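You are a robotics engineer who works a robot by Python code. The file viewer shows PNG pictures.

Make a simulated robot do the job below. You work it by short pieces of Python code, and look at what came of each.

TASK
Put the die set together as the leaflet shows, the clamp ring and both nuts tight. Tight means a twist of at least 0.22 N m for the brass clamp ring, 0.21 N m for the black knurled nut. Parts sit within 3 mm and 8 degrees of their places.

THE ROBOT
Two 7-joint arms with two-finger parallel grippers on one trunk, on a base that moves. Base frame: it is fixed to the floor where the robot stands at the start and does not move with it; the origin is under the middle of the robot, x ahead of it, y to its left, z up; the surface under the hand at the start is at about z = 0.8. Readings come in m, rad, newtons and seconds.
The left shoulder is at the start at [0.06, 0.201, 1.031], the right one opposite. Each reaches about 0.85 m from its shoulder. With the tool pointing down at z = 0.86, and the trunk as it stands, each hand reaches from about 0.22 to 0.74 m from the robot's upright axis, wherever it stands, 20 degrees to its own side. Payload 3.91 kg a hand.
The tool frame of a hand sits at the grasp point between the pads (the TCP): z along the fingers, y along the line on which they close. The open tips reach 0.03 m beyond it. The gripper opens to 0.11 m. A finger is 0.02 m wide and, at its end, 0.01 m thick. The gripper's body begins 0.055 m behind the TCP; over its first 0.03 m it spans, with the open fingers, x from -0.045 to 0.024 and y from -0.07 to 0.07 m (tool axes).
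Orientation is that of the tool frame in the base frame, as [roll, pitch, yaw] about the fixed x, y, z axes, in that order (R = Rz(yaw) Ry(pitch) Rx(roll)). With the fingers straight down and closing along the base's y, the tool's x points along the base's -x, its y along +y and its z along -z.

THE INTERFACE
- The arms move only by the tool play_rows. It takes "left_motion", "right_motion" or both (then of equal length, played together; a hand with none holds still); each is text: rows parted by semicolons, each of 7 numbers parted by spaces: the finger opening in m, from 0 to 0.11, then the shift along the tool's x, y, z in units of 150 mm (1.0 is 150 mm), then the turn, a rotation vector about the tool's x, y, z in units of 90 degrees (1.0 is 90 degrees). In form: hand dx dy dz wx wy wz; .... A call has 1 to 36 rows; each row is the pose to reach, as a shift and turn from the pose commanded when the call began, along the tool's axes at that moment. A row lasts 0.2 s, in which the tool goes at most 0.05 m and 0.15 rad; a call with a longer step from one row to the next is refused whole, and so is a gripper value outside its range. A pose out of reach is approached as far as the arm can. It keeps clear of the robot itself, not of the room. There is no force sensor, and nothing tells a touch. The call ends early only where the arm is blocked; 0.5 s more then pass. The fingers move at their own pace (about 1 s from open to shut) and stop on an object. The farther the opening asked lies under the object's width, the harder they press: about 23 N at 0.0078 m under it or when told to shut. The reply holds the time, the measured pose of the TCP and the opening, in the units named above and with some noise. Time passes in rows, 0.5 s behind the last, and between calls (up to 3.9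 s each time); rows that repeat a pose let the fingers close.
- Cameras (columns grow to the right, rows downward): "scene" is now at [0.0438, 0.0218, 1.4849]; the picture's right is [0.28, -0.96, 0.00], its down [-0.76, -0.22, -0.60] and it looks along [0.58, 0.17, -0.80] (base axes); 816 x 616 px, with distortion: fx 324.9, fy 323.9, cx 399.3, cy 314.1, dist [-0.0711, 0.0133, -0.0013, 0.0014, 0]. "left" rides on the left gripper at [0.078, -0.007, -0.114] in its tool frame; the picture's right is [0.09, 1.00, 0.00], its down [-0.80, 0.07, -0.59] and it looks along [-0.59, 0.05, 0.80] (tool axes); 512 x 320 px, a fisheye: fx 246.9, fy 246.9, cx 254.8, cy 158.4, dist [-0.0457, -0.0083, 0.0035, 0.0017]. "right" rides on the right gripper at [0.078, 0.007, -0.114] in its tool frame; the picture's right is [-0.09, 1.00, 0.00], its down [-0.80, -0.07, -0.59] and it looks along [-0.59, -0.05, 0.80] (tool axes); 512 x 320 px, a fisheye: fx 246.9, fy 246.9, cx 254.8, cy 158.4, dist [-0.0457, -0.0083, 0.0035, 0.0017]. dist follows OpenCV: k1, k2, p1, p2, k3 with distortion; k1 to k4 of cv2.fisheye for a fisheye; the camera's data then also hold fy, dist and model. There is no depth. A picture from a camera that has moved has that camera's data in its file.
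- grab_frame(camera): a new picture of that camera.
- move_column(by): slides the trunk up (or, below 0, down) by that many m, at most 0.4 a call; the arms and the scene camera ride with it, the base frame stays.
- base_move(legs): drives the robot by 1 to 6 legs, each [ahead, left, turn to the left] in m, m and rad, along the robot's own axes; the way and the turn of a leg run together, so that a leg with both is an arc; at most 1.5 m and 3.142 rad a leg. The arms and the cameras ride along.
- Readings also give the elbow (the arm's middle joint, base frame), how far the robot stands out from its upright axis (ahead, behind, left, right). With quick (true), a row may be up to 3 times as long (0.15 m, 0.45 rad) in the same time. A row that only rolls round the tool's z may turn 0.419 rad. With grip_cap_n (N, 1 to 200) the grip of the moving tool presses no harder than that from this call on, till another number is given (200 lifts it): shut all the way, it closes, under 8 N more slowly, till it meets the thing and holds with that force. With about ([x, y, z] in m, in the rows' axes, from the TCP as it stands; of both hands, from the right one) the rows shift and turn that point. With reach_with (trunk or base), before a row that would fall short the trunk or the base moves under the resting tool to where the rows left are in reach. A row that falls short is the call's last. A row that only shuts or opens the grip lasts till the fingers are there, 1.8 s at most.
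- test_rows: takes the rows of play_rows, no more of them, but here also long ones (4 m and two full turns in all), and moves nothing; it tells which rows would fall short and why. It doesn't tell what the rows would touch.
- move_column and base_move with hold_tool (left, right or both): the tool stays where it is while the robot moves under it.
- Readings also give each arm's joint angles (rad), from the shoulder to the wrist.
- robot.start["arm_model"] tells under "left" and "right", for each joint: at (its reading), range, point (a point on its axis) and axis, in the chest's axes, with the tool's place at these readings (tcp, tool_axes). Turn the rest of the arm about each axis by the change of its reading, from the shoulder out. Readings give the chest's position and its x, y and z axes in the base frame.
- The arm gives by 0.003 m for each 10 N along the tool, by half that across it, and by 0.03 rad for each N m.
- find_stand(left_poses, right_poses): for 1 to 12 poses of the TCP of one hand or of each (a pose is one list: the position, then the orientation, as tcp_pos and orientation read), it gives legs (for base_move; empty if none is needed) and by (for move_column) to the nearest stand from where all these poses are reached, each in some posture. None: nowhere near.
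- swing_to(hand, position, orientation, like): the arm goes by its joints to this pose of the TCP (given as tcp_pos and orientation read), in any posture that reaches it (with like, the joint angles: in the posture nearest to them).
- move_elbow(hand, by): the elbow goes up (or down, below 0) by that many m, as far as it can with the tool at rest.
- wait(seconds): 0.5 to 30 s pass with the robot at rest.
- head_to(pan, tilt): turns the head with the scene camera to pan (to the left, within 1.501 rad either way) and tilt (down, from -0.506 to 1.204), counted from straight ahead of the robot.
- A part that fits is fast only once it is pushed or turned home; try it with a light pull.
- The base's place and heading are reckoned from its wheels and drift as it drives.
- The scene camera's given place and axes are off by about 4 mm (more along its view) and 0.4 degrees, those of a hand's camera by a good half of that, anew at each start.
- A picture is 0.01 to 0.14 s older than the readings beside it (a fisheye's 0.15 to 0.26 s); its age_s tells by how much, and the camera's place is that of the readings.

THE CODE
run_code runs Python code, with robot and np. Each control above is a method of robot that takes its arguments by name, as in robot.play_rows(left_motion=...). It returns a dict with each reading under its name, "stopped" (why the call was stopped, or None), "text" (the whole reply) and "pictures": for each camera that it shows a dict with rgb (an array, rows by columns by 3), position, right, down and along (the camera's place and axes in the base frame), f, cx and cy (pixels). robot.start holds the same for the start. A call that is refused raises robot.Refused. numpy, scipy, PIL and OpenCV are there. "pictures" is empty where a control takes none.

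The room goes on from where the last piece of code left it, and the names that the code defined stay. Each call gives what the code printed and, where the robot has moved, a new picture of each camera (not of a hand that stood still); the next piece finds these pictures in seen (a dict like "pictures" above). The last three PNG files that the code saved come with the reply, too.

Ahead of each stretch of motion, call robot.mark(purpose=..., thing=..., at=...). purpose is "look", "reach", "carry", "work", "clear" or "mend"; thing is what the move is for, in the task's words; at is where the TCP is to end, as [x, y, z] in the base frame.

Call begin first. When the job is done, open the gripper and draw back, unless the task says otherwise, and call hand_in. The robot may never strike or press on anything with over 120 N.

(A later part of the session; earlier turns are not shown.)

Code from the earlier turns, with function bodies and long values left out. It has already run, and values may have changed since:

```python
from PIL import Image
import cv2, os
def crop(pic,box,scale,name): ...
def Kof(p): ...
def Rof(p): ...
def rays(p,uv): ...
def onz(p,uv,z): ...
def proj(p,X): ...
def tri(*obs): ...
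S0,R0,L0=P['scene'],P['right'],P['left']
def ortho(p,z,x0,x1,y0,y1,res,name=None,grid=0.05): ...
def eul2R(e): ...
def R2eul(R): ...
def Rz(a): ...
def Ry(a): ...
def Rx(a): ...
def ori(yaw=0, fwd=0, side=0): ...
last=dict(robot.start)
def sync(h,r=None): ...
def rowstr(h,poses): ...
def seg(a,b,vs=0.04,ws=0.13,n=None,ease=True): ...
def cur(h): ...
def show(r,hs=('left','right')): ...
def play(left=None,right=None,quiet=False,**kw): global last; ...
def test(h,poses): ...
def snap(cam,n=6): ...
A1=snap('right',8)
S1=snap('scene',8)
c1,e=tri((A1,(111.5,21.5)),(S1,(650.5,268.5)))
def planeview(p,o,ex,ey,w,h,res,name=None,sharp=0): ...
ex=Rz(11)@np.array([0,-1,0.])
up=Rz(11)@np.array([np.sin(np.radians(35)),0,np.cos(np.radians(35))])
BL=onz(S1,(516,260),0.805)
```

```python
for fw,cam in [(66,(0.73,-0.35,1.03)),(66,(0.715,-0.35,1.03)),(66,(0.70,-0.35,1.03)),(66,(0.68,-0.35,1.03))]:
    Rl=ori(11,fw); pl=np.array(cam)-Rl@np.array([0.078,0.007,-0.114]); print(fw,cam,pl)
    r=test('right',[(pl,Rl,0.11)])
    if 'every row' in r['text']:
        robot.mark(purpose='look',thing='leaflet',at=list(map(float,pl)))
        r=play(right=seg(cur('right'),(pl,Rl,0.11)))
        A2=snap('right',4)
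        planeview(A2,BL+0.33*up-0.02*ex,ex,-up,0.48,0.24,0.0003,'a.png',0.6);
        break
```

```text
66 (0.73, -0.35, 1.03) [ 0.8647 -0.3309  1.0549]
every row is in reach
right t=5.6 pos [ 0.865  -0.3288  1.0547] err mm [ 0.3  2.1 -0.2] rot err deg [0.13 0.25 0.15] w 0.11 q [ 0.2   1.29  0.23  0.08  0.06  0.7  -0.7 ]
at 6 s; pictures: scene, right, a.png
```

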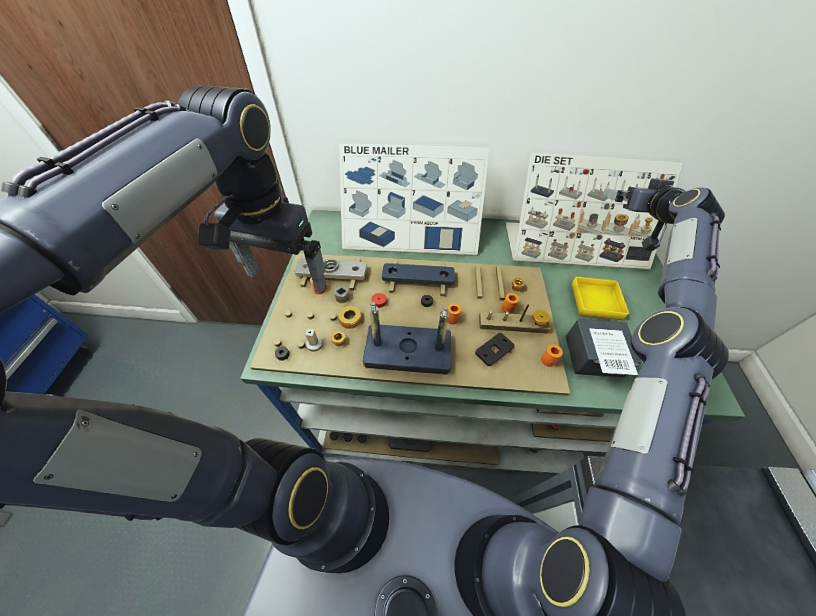

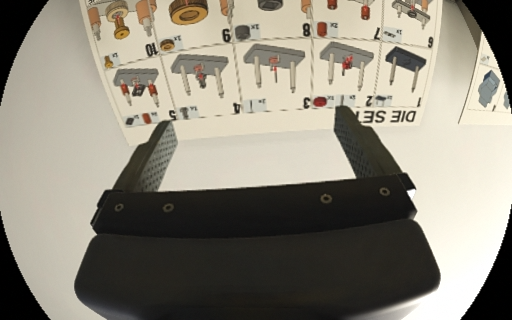

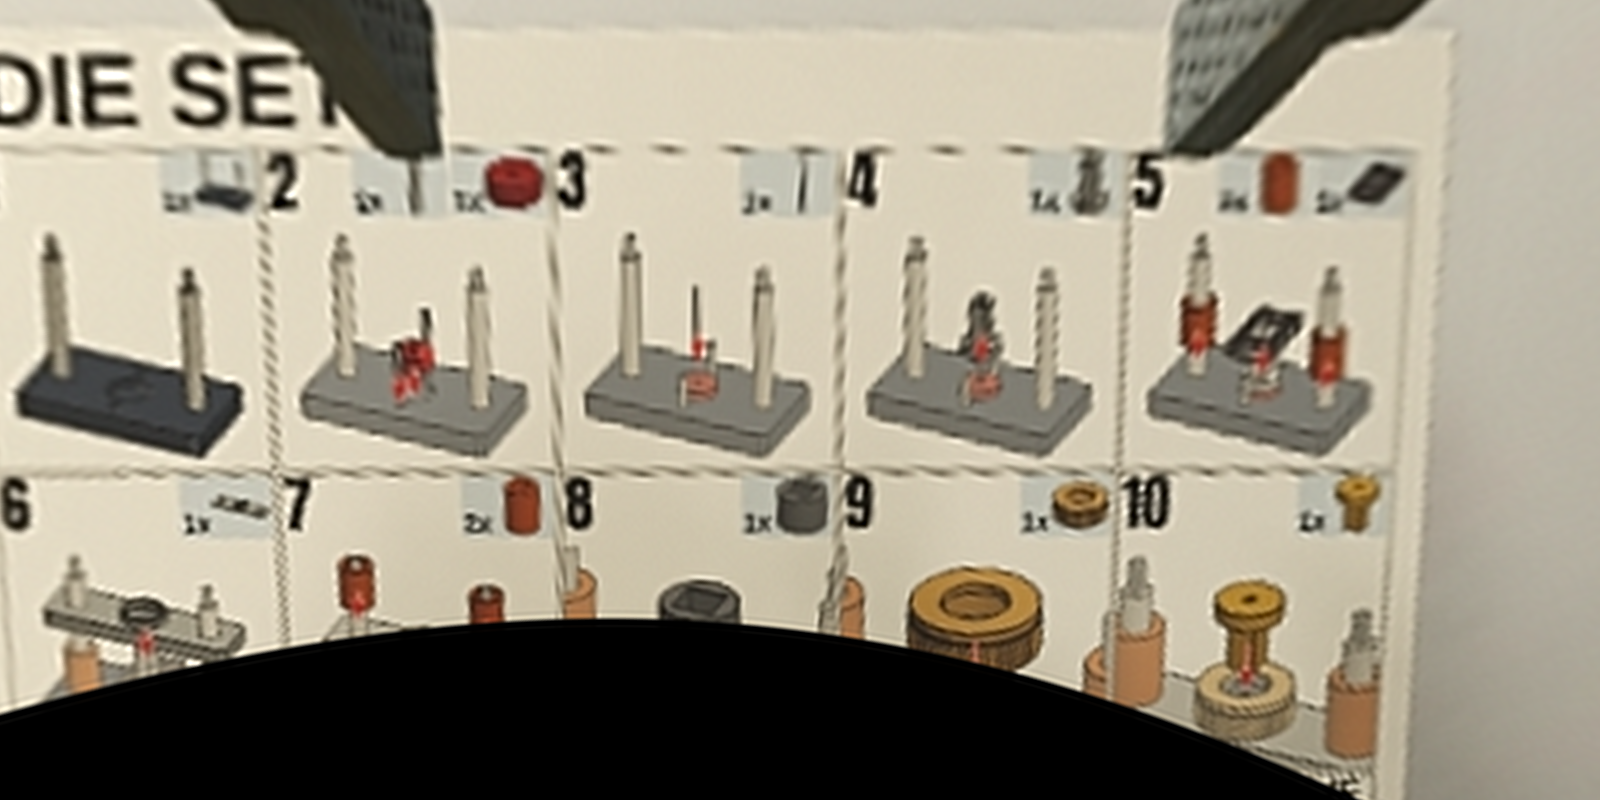

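```python
o=BL+0.33*up-0.02*ex
im1=planeview(A2,o+0.075*ex-0.04*up,ex,-up,0.18,0.105,0.00012,'a.png',0.8)
im2=planeview(A2,o+0.25*ex-0.04*up,ex,-up,0.18,0.105,0.00012,'b.png',0.8)
im3=planeview(A1,o+0.245*ex-0.23*up,ex,-up,0.18,0.10,0.00012,'c.png',0.8)
```

```text
at 6 s; pictures: a.png, b.png, c.png
```

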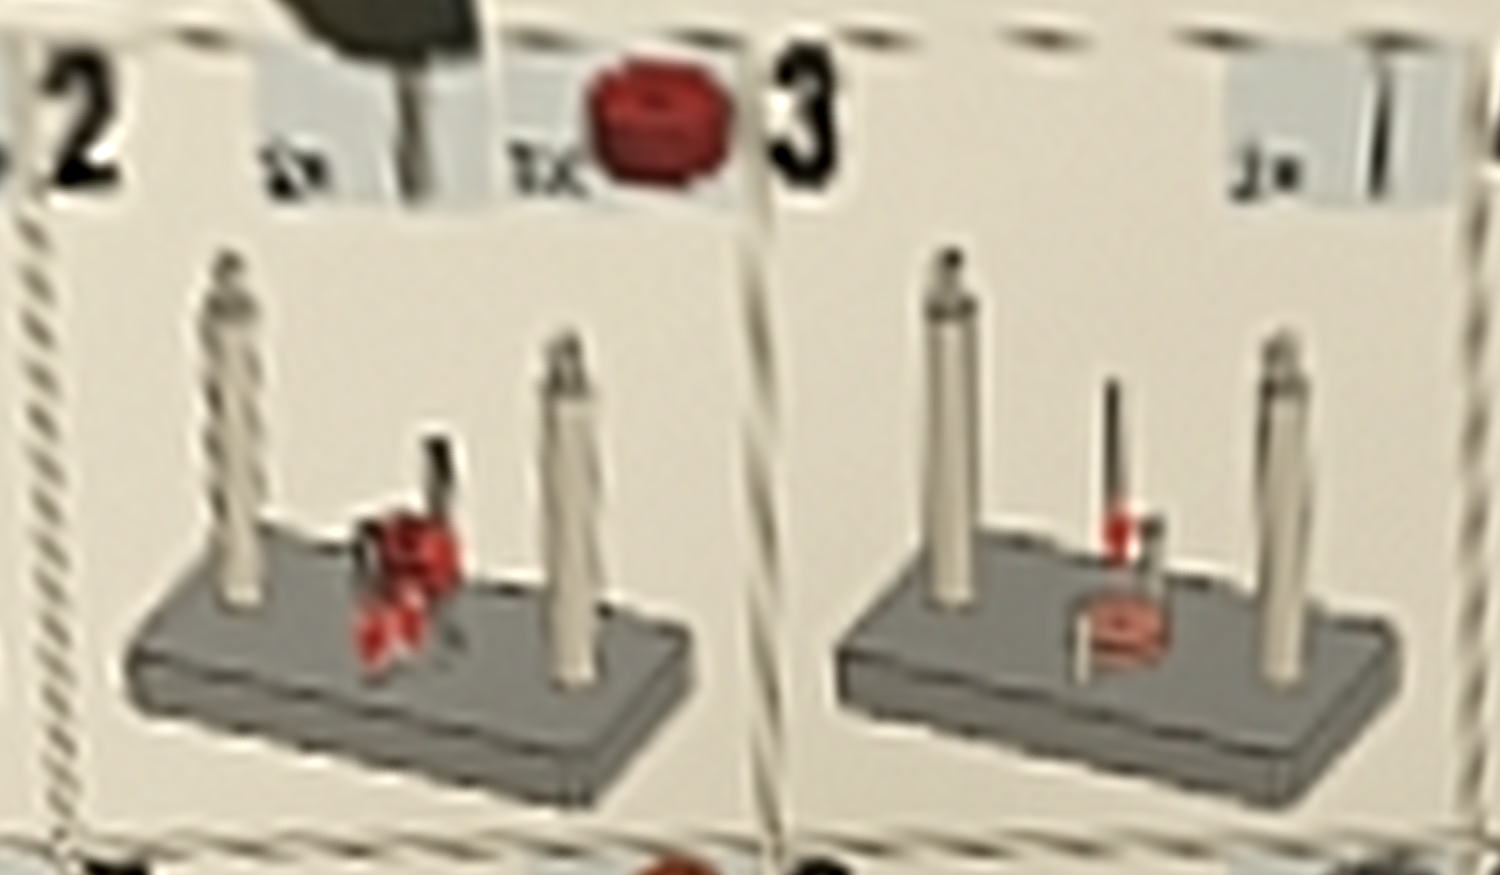

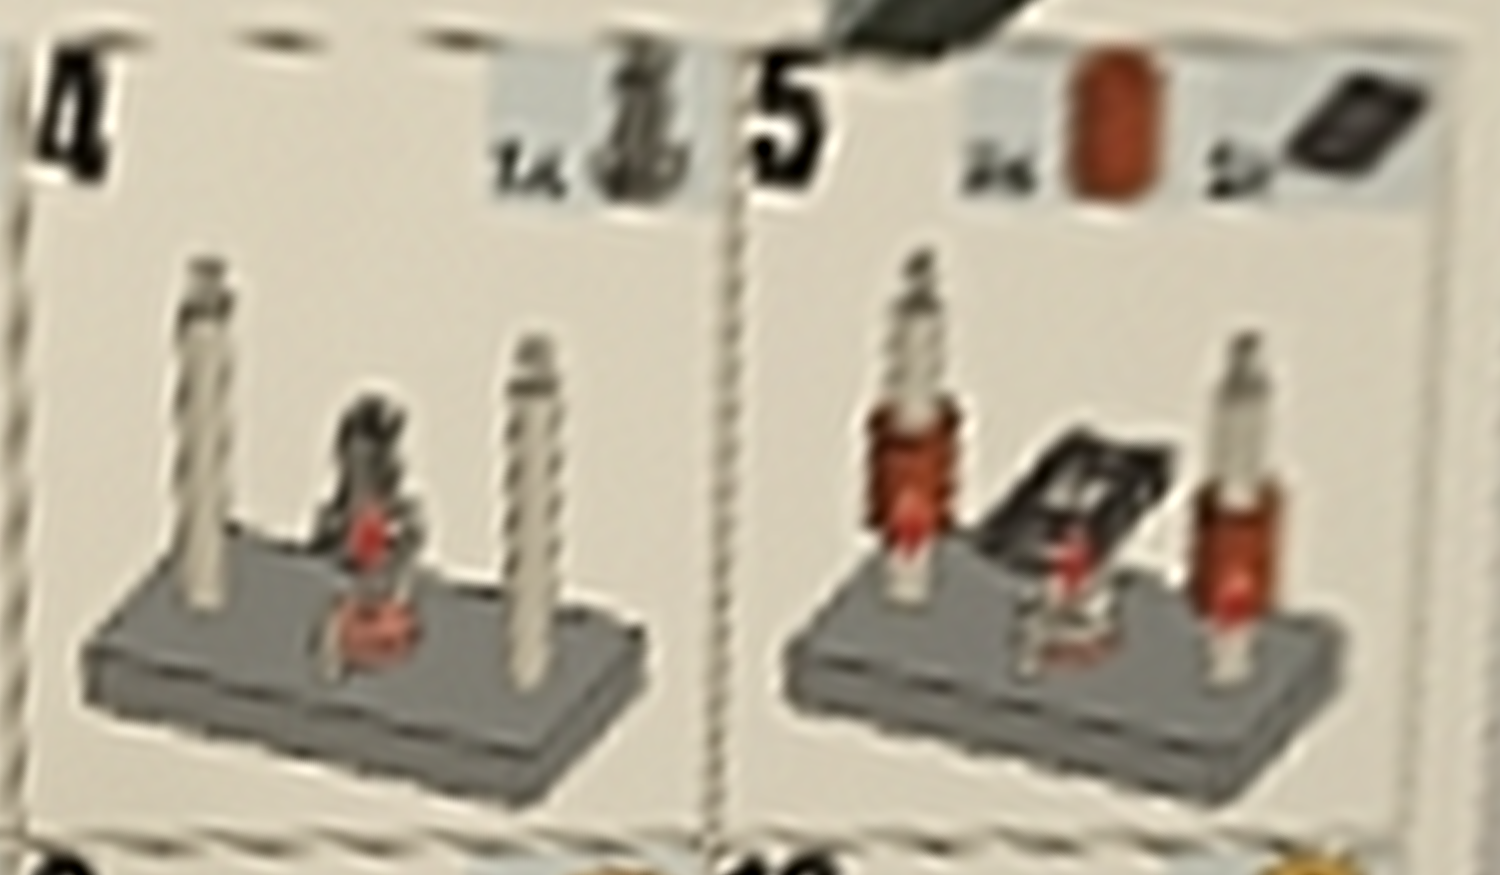

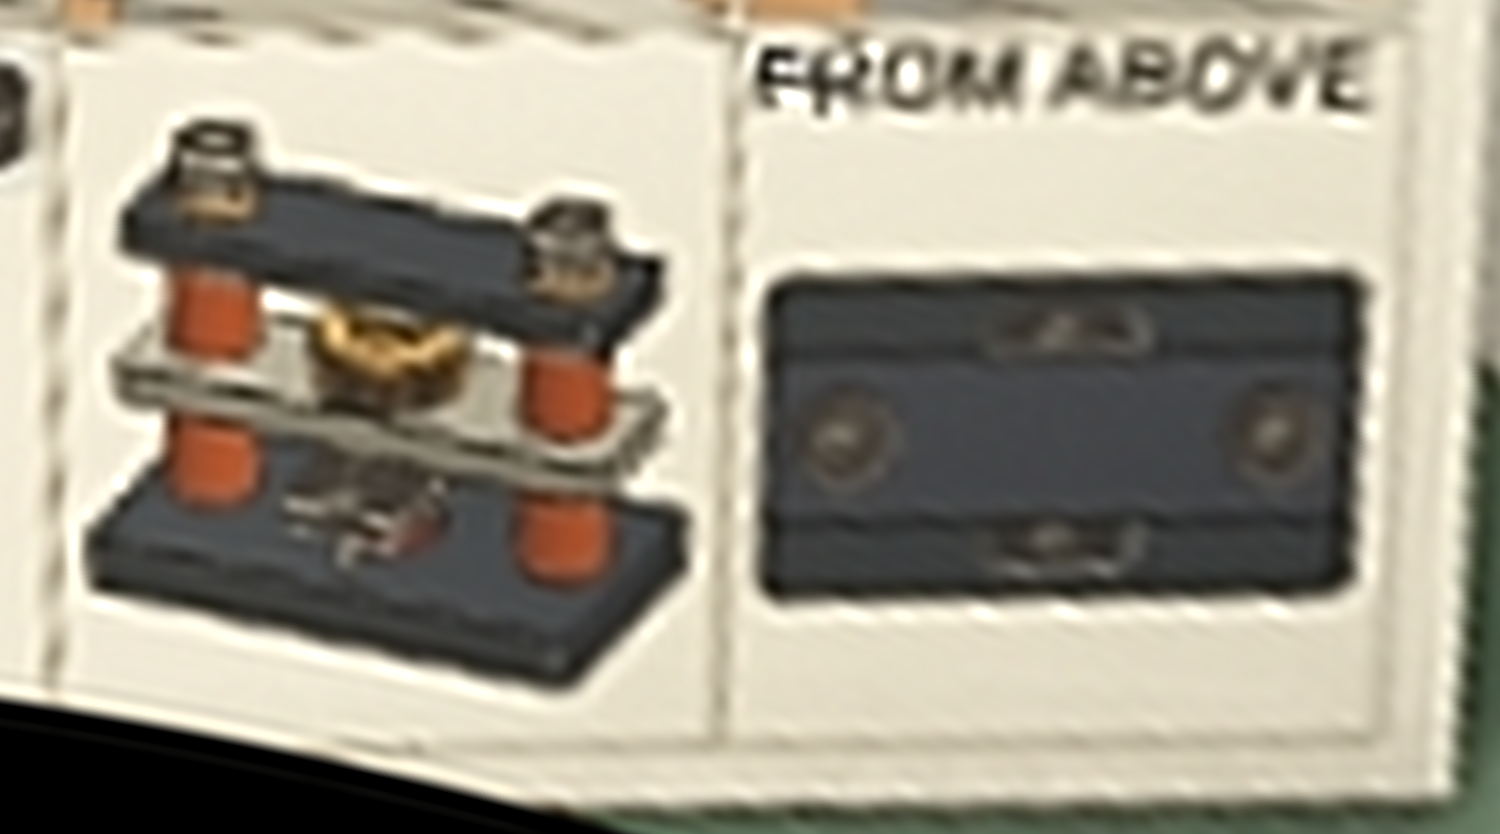

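```python
rs=[robot.grab_frame(camera='left') for _ in range(4)]
print(rs[0].keys()); print(rs[0]['text'])
for r in rs: print(r.get('time'),r.get('left_tcp_pos'),r.get('left_orientation'),r['pictures']['left']['position'],r['pictures']['left']['along'],r['pictures']['left']['age_s'])
print(np.std(np.asarray(rs[0]['pictures']['left']['rgb'],float)-np.asarray(rs[1]['pictures']['left']['rgb'],float)))
print(last['text'])
S2=snap('scene',10); L1=snap('left',10)
print(L1['position'],L0['position'],S2['position'],S1['position'],S0['position'])
print(np.mean(np.abs(L1['rgb'].astype(float)-L0['rgb'])))
crop(S2,(245,245,425,385),8,'a.png'); crop(S2,(405,250,585,400),8,'b.png'); crop(L1,(100,10,360,200),5.5,'c.png')
```

```text
dict_keys(['stopped', 'text', 'taken', 'pictures'])
taken
None None None [0.2537 0.2924 1.258 ] [ 0.5904  0.0518 -0.8054] 0.207
None None None [0.2537 0.2924 1.258 ] [ 0.5904  0.0518 -0.8054] 0.207
None None None [0.2537 0.2924 1.258 ] [ 0.5904  0.0518 -0.8054] 0.207
None None None [0.2537 0.2924 1.258 ] [ 0.5904  0.0518 -0.8054] 0.207
4.90930508488866
time: 5.6
left_tcp_pos: [0.3319, 0.299, 1.1447]
left_orientation: [-3.141, -0.003, -3.142]
left_gripper_width: 0.11
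left_joint angles: [0.035, -0.127, 0.091, 1.703, -0.337, 1.585, 0.054]
left_elbow: [0.0169, 0.3124, 1.3479]
right_tcp_pos: [0.865, -0.3288, 1.0547]
right_orientation: [3.134, 1.148, -2.954]
right_gripper_width: 0.11
right_joint angles: [0.195, 1.286, 0.234, 0.079, 0.063, 0.7, -0.702]
right_elbow: [0.3771, -0.2943, 1.0995]
right joints allow a turn about the tool's z of: [3.665, -2.269]
trunk travel left (down, up): [-0.475, 0.115]
robot x, y, heading: [0.0004, 0.0019, 0.002]
stands out: [0.908, 0.287, 0.376, 0.424]
chest position: [0.0036, -0.0006, 1.0308]
chest axes: [[1.0, -0.0001, -0.0024], [0.0001, 1.0, -0.0001], [0.0024, 0.0001, 1.0]]
head pan, tilt: [0.283, 0.92]
[0.2537 0.2924 1.258 ] [0.2528 0.292  1.2594] [0.0458 0.0211 1.4848] [0.045  0.021  1.4849] [0.0438 0.0218 1.4849]
4.780021158854167
at 6 s; pictures: a.png, b.png, c.png
```

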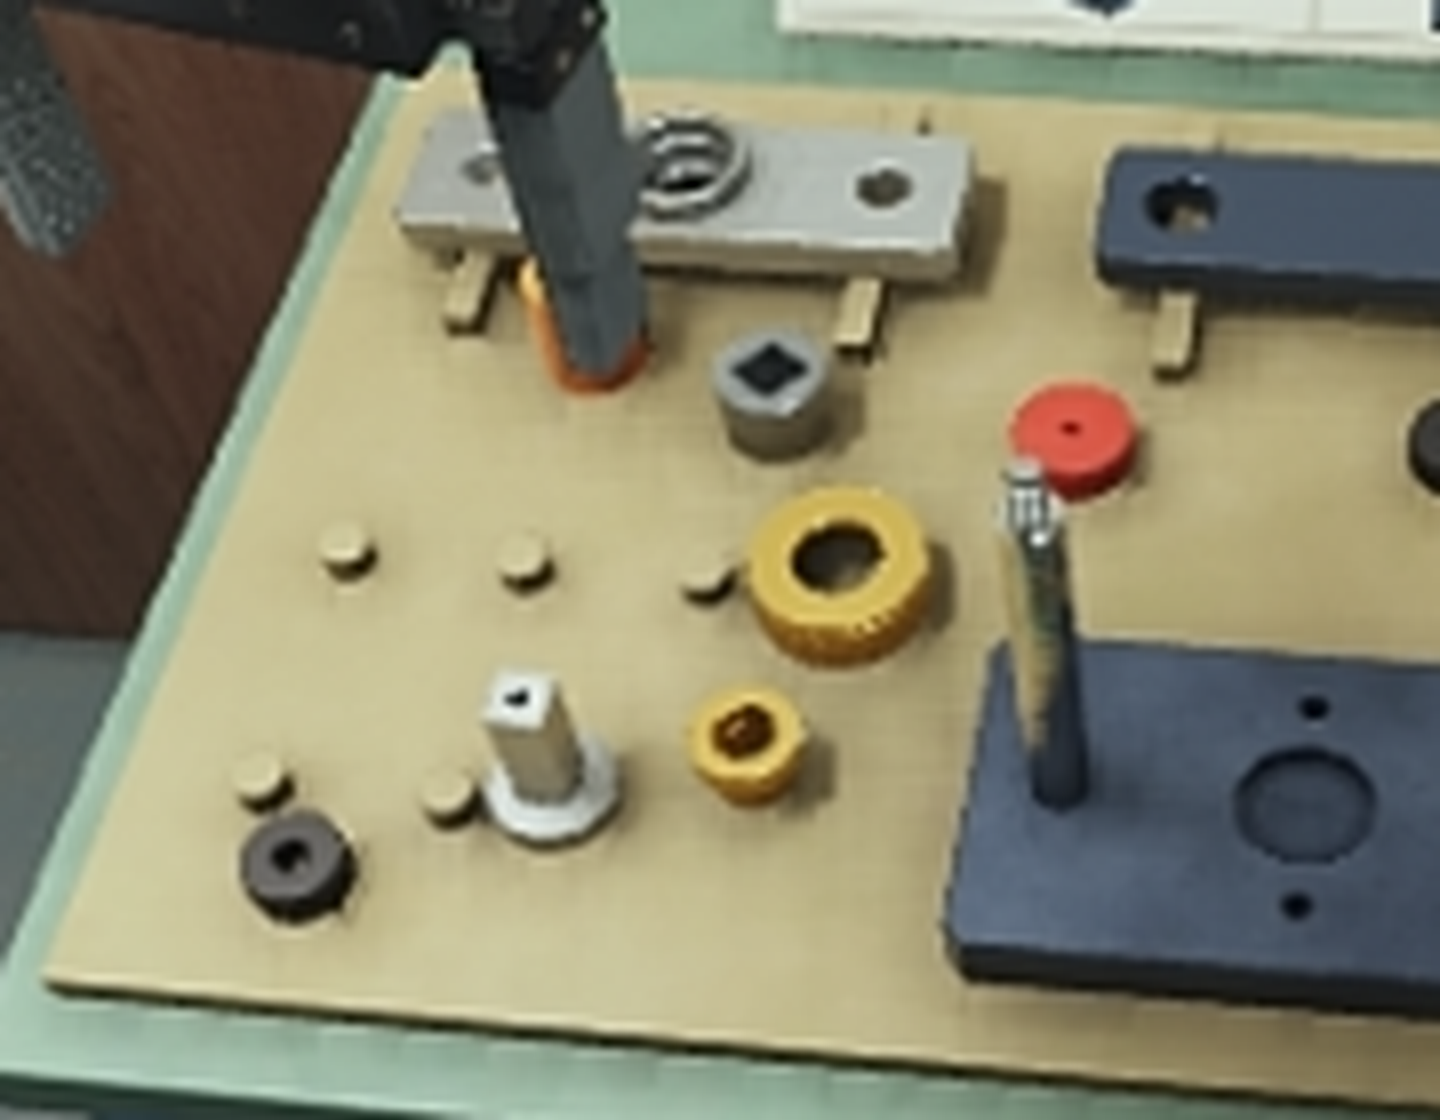

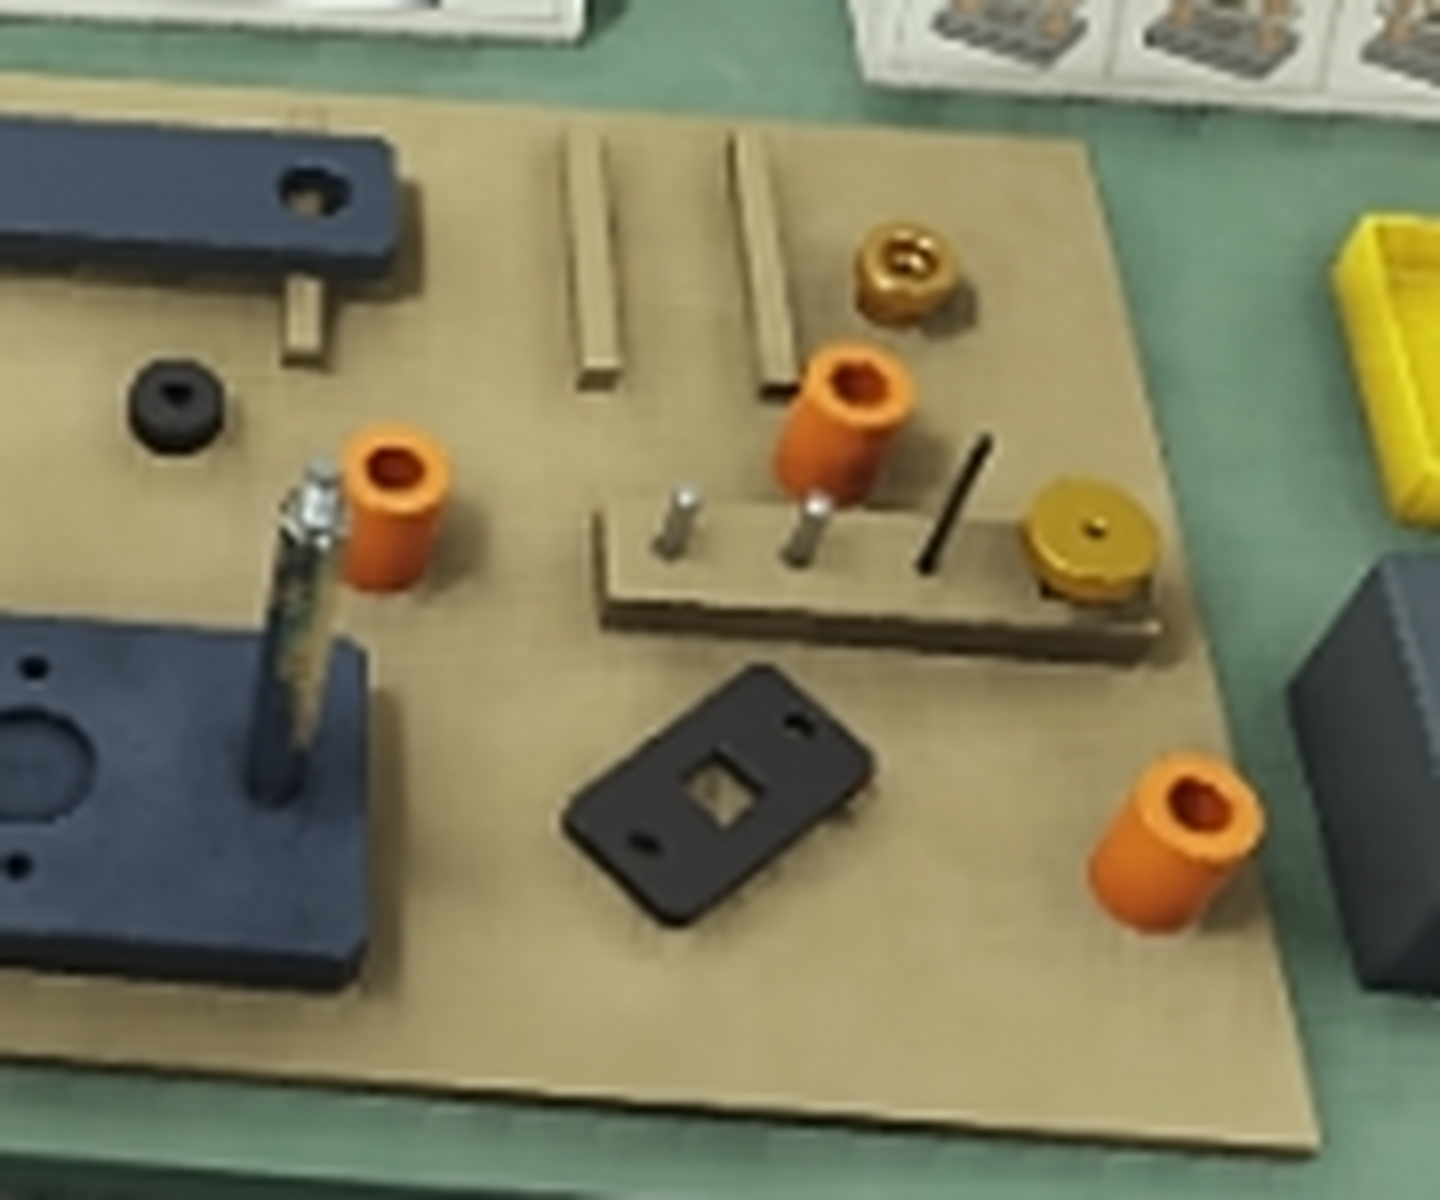

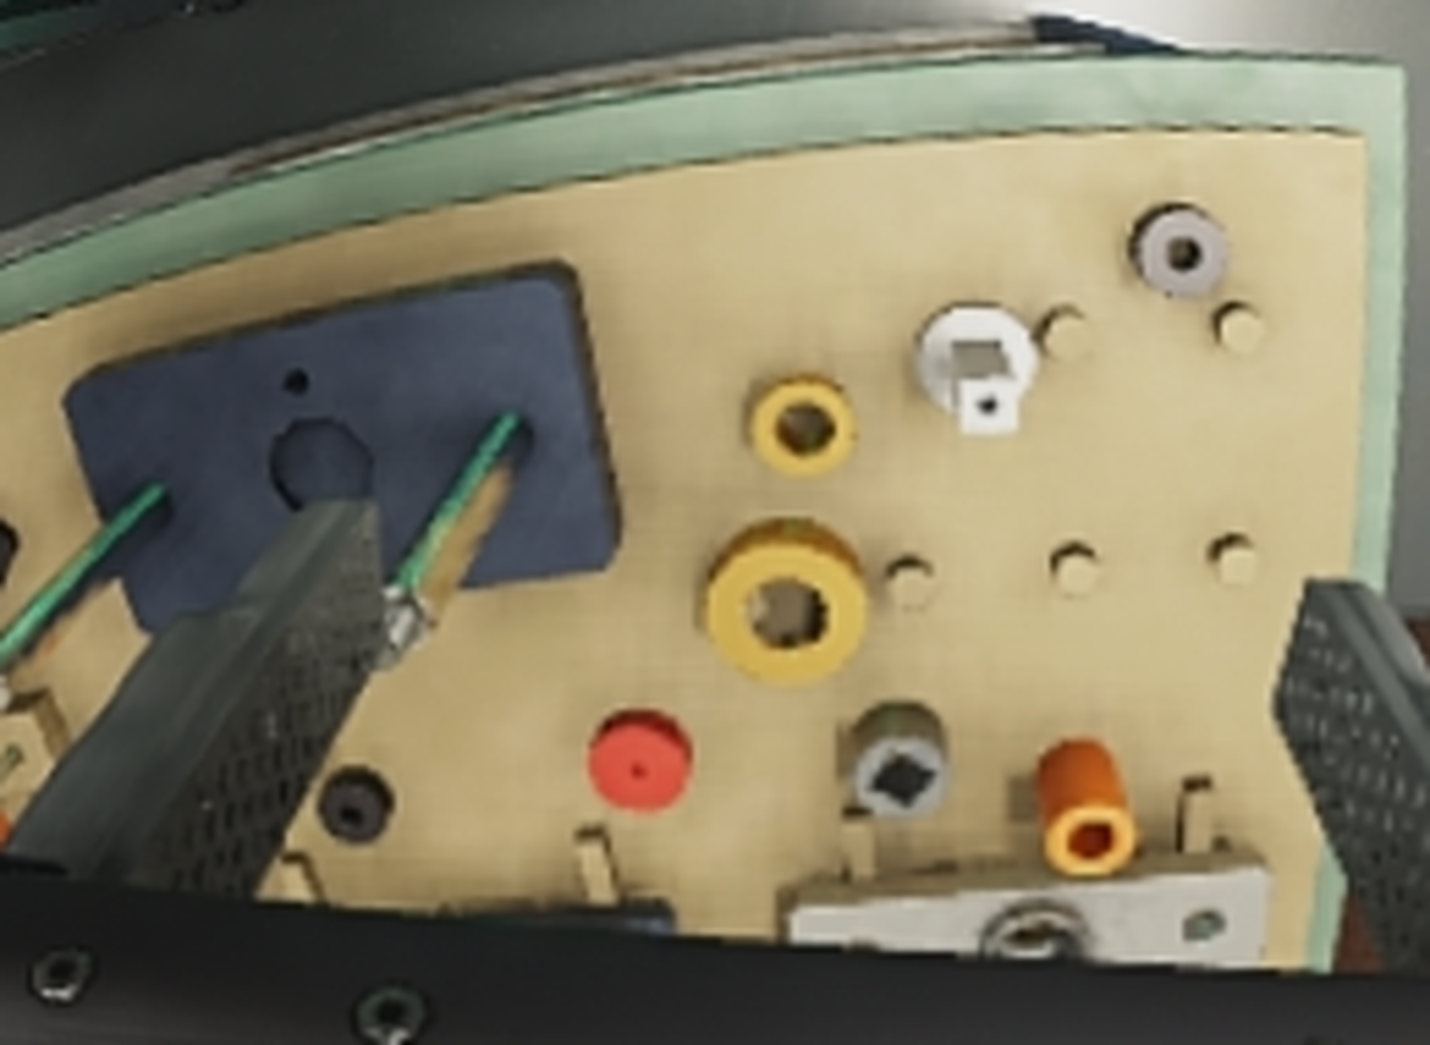

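```python
def ouv(p,cr,z=0.81,x1=0.75,y1=0.5,res=0.0006): return proj(p,[x1-cr[1]*res,y1-cr[0]*res,z])
picks=dict(pocket=[(637,497),(617,514),(653,517)],hfar=[(626,440),(605,455),None],hnear=[(648,555),(628,572),(665,575)],
postL=[(432,330),(290,425),None],postR=[(745,268),(668,350),(1012,308)],pad=[(444,293),(423,303),(448,305)],
dow1=[(941,230),(922,247),(993,245)],dow2=[(1011,215),(995,235),(1068,232)],rod=[(1099,142),(1085,168),(1227,156)],
upunch=[(1160,192),(1147,208),(1217,208)],spA=[(782,256),(760,273),None],spB=[(1025,122),(1009,136),None],spC=[(1218,358),(1207,380),(1281,381)],
spD=[None,(70,279),(132,273)],die=[(264,299),(232,312),(269,311)],ring=[(352,414),None,(355,431)],bushL=[(346,537),(319,553),(353,556)],
lpunch=[(223,551),(173,586),(248,581)],nutL=[(155,671),(130,685),(151,688)],nutR=[(655,240),(637,247),(661,250)],bplate=[(978,416),(966,421),(983,428)],
bp1=[(1014,364),(998,370),(1024,378)],bp2=[(946,458),(932,465),(952,471)],cornerFL=[(72,772),(57,774),(57,783)],cornerFR=[(1273,535),(1257,537),(1270,545)],
peg1=[(88,487),(72,495),(80,498)],peg2=[(187,467),(173,477),(178,478)],peg4=[(118,634),(102,644),(108,648)],topR=[(696,60),(675,68),None],silR=[(273,144),(240,155),None],boss=[(147,155),(106,171),(155,175)])
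G={}
for k,v in picks.items():
    X,e=tri(*[(p,ouv(p,c)) for p,c in zip((S0,R0,L0),v) if c]); G[k]=X; print(k,X,e)
```

```text
pocket [0.4318 0.1174 0.8382] [4.5, 2.5, 3.8]
hfar [0.4579 0.1189 0.8553] [1.8, 1.8]
hnear [0.3988 0.111  0.8386] [4.3, 2.6, 3.7]
postL [0.4148 0.1818 0.9937] [1.0, 1.0]
postR [0.4455 0.0473 0.986 ] [2.7, 2.2, 2.3]
pad [0.5565 0.2316 0.8293] [4.8, 2.5, 3.1]
dow1 [ 0.567  -0.0541  0.8606] [4.3, 3.6, 2.7]
dow2 [ 0.573  -0.0927  0.8622] [4.5, 3.4, 2.9]
rod [ 0.5778 -0.1306  0.9015] [4.3, 4.0, 2.7]
upunch [ 0.5891 -0.1756  0.8586] [4.7, 4.5, 3.2]
spA [0.5396 0.0311 0.8814] [1.8, 1.8]
spB [ 0.5982 -0.0945  0.8951] [3.4, 3.4]
spC [ 0.4954 -0.2071  0.8606] [4.7, 4.7, 3.7]
spD [0.5527 0.4077 0.8565] [0.8, 0.8]
die [0.5458 0.3329 0.839 ] [5.4, 2.5, 3.5]
ring [0.4911 0.2859 0.8187] [4.0, 4.0]
bushL [0.4101 0.2859 0.8369] [4.9, 2.3, 4.2]
lpunch [0.3855 0.3411 0.8668] [4.5, 1.5, 3.8]
nutL [0.3367 0.401  0.8293] [5.2, 1.5, 4.6]
nutR [0.5893 0.1088 0.8276] [4.5, 3.1, 2.6]
bplate [ 0.4905 -0.0814  0.8218] [3.7, 3.5, 3.2]
bp1 [ 0.5168 -0.1003  0.8276] [4.7, 4.8, 3.6]
bp2 [ 0.4642 -0.0617  0.8239] [4.3, 3.7, 3.2]
cornerFL [0.284  0.4605 0.8132] [5.4, 2.1, 5.6]
cornerFR [ 0.4248 -0.2573  0.814 ] [4.5, 5.2, 3.2]
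peg1 [0.45   0.4458 0.8188] [4.8, 1.1, 4.0]
peg2 [0.4623 0.3885 0.8168] [5.4, 1.6, 3.9]
peg4 [0.3623 0.4285 0.8189] [5.5, 0.7, 5.0]
topR [0.6488 0.0766 0.8763] [0.5, 0.5]
silR [0.6161 0.3121 0.8618] [0.1, 0.1]
boss [0.6182 0.3948 0.8473] [6.6, 2.5, 5.4]
at 6 s; pictures: none, as the robot has not moved
```

```python
g0=cv2.cvtColor(np.asarray(L0['rgb']).astype(np.uint8),cv2.COLOR_RGB2GRAY);g1=cv2.cvtColor(L1['rgb'],cv2.COLOR_RGB2GRAY)
names=['pad','die','ring','bushL','lpunch','nutL','bplate']
u0=np.array([proj(L0,G[k]) for k in names],np.float32);u1=np.array([proj(L1,G[k]) for k in names])
t,st,_=cv2.calcOpticalFlowPyrLK(g0,g1,u0.reshape(-1,1,2),None,winSize=(17,17),maxLevel=0,criteria=(3,50,1e-4))
print(np.c_[u1-u0,t.reshape(-1,2)-u0])
def mount_from(r,pic,h):
    R=eul2R(r[h+'_orientation']);p=np.array(r[h+'_tcp_pos'])
    return R.T@(np.array(pic['position'])-p),R.T@Rof(pic)
for r,pic,h in [(robot.start,L0,'left'),(last,L1,'left'),(robot.start,R0,'right'),(last,A2,'right')]:
    t,R=mount_from(r,pic,h);print(h,t,R[:,0],R[:,2])
print(last['pictures'].keys(), last['pictures']['right']['position'],A2['position'],seen['right']['position'] if 'right' in seen else None)
```

```text
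[[-0.1391  0.513   0.5583 -0.071 ]
 [ 0.0034  0.5694  0.3657  0.1069]
 [-0.0412  0.451   0.6105  0.1479]
 [-0.0257  0.3167  0.3458  0.0964]
 [ 0.0886  0.3054  0.2284  0.1553]
 [ 0.2327  0.2401  0.503   0.1598]
 [-0.313   0.2368  0.2341  0.0952]]
left [ 0.0785 -0.0078 -0.1152] [ 0.0888  0.996  -0.0002] [-0.5945  0.0532  0.8023]
left [ 0.0785 -0.0067 -0.1131] [0.0893 0.996  0.0008] [-0.5928  0.0525  0.8036]
right [ 0.0773  0.007  -0.115 ] [-0.086   0.9963 -0.0002] [-0.5928 -0.051   0.8037]
right [ 0.0774  0.007  -0.1139] [-0.0874  0.9962  0.0001] [-0.5934 -0.0521  0.8032]
Traceback (most recent call last):
  File "code12", line 12, in <module>
    print(last['pictures'].keys(), last['pictures']['right']['position'],A2['position'],seen['right']['position'] if 'right' in seen else None)
                                   ~~~~~~~~~~~~~~~~^^^^^^^^^
KeyError: 'right'
at 6 s; pictures: none, as the robot has not moved
```

```python
def big(pic,box,scale,sharp=0):
    src=np.asarray(pic['rgb']).astype(np.float32)
    if sharp: src=src+sharp*(src-cv2.GaussianBlur(src,(0,0),0.9))
    x0,y0,x1,y1=box
    W,H=int((x1-x0)*scale),int((y1-y0)*scale)
    U,V=np.meshgrid(x0+np.arange(W,dtype=np.float32)/scale,y0+np.arange(H,dtype=np.float32)/scale)
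    return np.ascontiguousarray(cv2.remap(src,U.astype(np.float32),V.astype(np.float32),cv2.INTER_CUBIC).clip(0,255).astype(np.uint8))
def drawpl(im,box,scale,uv,col=(255,0,0),closed=False,th=1):
    q=((np.array(uv)-box[:2])*scale*16).round().astype(np.int32)
    cv2.polylines(im,[q.reshape(-1,1,2)],closed,col,th,cv2.LINE_AA,4)
def ticks(im,box,scale,step=10):
    for u in range(int(np.ceil(box[0]/step))*step,int(box[2]),step):
        c=int((u-box[0])*scale); cv2.line(im,(c,0),(c,8),(255,0,255),1); cv2.putText(im,str(u),(c-12,20),0,0.4,(255,0,255),1)
    for v in range(int(np.ceil(box[1]/step))*step,int(box[3]),step):
        r=int((v-box[1])*scale); cv2.line(im,(0,r),(8,r),(255,0,255),1); cv2.putText(im,str(v),(10,r+4),0,0.4,(255,0,255),1)
def boxedges(lo,hi):
    c=np.array([[x,y,z] for x in (lo[0],hi[0]) for y in (lo[1],hi[1]) for z in (lo[2],hi[2])])
    return [np.linspace(c[i],c[j],6) for i in range(8) for j in range(i+1,8) if bin(i^j).count('1')==1]
def handov(pic,p,R,box,scale,name,boxes,sh=(0,0)):
    im=big(pic,box,scale); ticks(im,box,scale)
    for (lo,hi),col in boxes:
        for e in boxedges(lo,hi): drawpl(im,box,scale,proj(pic,e@R.T+p)+sh,col)
    Image.fromarray(im).save(name)
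bx=[(((-0.045,-0.07,-0.085),(0.024,0.07,-0.055)),(255,0,0)),(((-0.01,0.055,0.0),(0.01,0.065,0.03)),(0,255,0)),(((-0.01,-0.065,0.0),(0.01,-0.055,0.03)),(0,255,0)),(((0.076,0.005,-0.116),(0.08,0.009,-0.112)),(255,255,0))]
st=robot.start
handov(S0,np.array(st['right_tcp_pos']),eul2R(st['right_orientation']),(450,160,600,325),7,'a.png',bx)
handov(S0,np.array(st['left_tcp_pos']),eul2R(st['left_orientation']),(185,150,345,305),7,'b.png',bx)
handov(S2,np.array(last['right_tcp_pos']),eul2R(last['right_orientation']),(600,165,720,270),10,'c.png',bx)
```

```text
at 6 s; pictures: a.png, b.png, c.png
```

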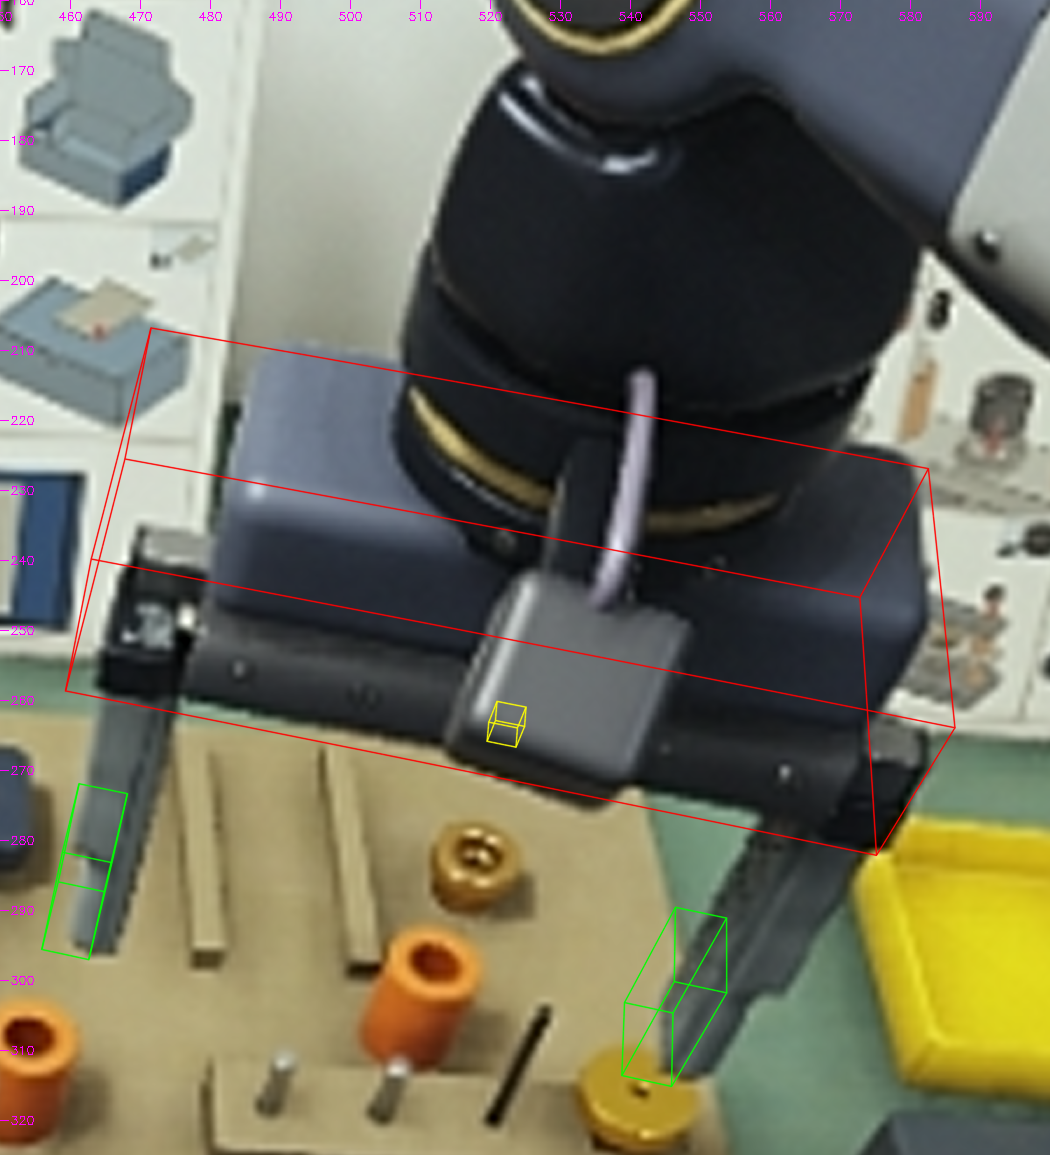

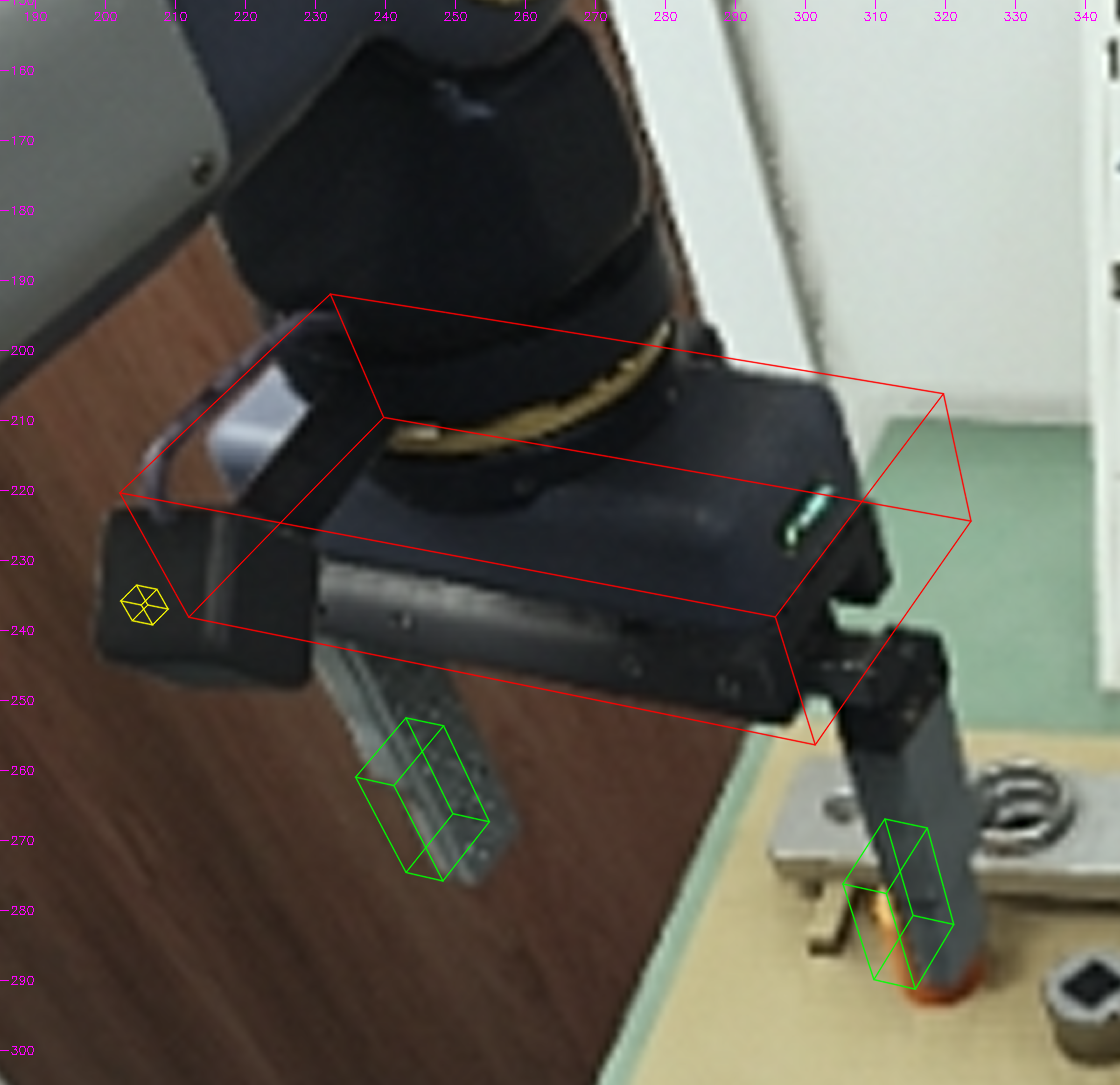

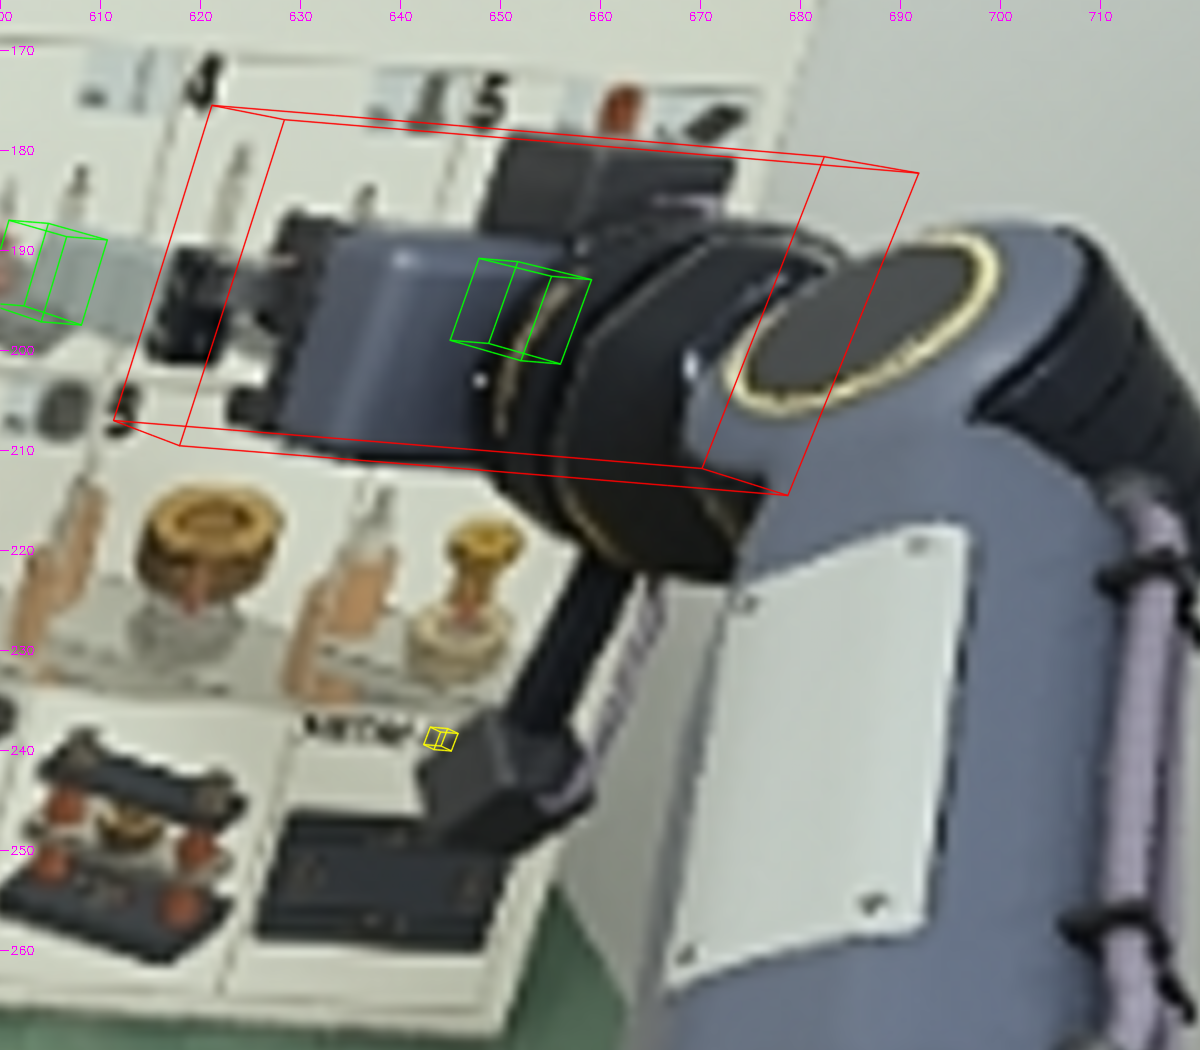

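```python
V={}   # name -> view
def keep(name,h,n=8):
    p=snap(h,n); p['cam']=h; p['name']=name
    if h!='scene':
        p['cmd']=cur(h); p['tcp']=(np.array(last[h+'_tcp_pos']),eul2R(last[h+'_orientation'])); p['w']=last[h+'_gripper_width']
    V[name]=p; return p
for n_,p_,c_ in [('S0',S0,'scene'),('S2',S2,'scene'),('R0',R0,'right'),('L0',L0,'left'),('L1',L1,'left')]:
    p_=dict(p_);p_['cam']=c_;p_['name']=n_;V[n_]=p_
BETA=11.5
tL=(np.array([0.556,0.232,0.93]),ori(-34),0.07); tR=(np.array([0.567,-0.054,0.94]),ori(BETA),0.04)
test('left',[tL]);test('right',[tR])
mL=(np.array([0.44,0.27,1.05]),ori(-17),0.09); mR=(np.array([0.58,-0.10,1.03]),ori(BETA,8),0.06)
test('left',[mL,tL]);test('right',[mR,tR])
robot.mark(purpose='reach',thing='red pad and dowel pin',at=[0.556,0.232,0.845])
b=seg(cur('right'),mR); a=seg(cur('left'),mL,n=len(b))
r=play(left=a,right=b)
keep('L2','left');keep('R2','right');
```

```text
every row is in reach
every row is in reach
every row is in reach
every row is in reach
left t=9.5 pos [0.4385 0.2681 1.0512] err mm [-1.5 -1.9  1.2] rot err deg [ 0.08 -0.26  0.12] w 0.0901 q [ 0.04  0.23  0.09  1.64 -0.39  1.3  -0.13]
right t=9.5 pos [ 0.5799 -0.0973  1.0308] err mm [-0.1  2.7  0.8] rot err deg [ 0.08  0.05 -0.05] w 0.0596 q [-0.44  0.72 -0.22  1.18 -0.22  1.21  0.13]
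at 10 s; pictures: scene, right, left
```

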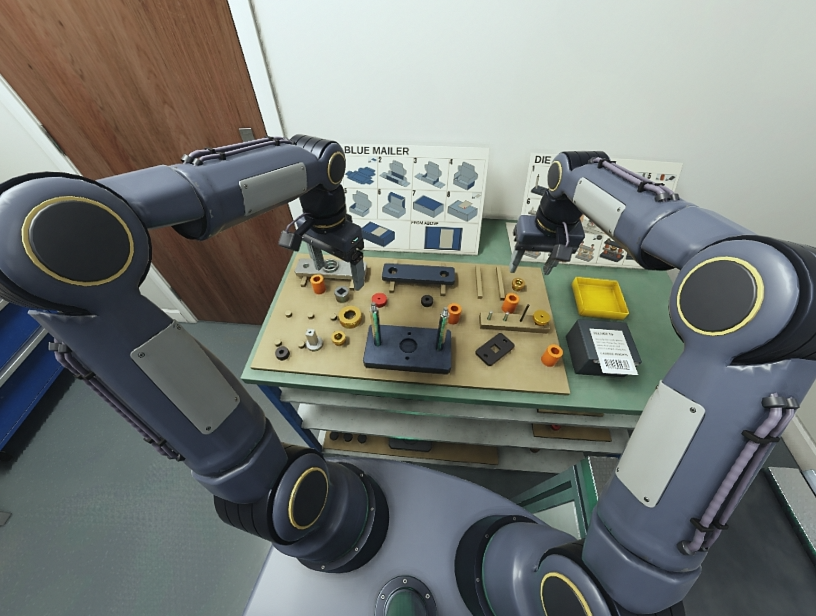

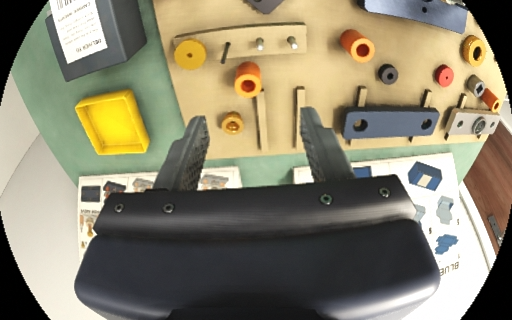

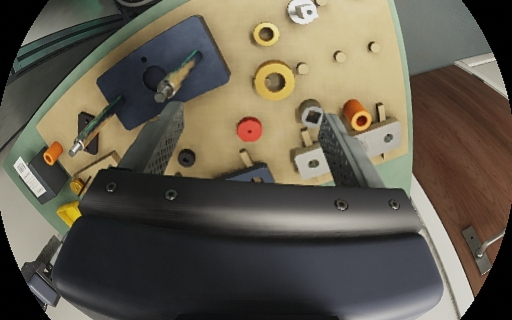

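```python
tL=(np.array([0.556,0.232,0.90]),ori(-34),0.066); tR=(np.array([0.567,-0.054,0.925]),ori(BETA),0.035)
a=seg(cur('left'),tL); b=seg(cur('right'),tR,n=len(a))
r=play(left=a,right=b)
keep('L3','left');keep('R3','right');keep('S3','scene');
def zoom(v,box,scale,name,step=10,sharp=0,gamma=1):
    im=big(v,box,scale,sharp)
    if gamma!=1: im=(255*(im/255.)**gamma).astype(np.uint8)
    ticks(im,box,scale,step); Image.fromarray(im).save(name)
zoom(V['R3'],(100,0,420,190),4.5,'a.png',20); zoom(V['L3'],(100,0,420,190),4.5,'b.png',20); zoom(V['L2'],(60,0,330,170),5.5,'c.png',20,gamma=0.7)
```

```text
left t=12.3 pos [0.556  0.2309 0.9021] err mm [ 0.  -1.1  2.1] rot err deg [-0.08 -0.29  0.05] w 0.066 q [ 0.07  0.74  0.1   1.39 -0.48  1.06 -0.34]
right t=12.3 pos [ 0.566  -0.0528  0.9268] err mm [-1.   1.2  1.8] rot err deg [-0.13 -0.09 -0.18] w 0.0346 q [-0.44  0.92 -0.2   1.21 -0.19  1.14  0.2 ]
at 12 s; pictures: scene, right, left, a.png, b.png, c.png
```

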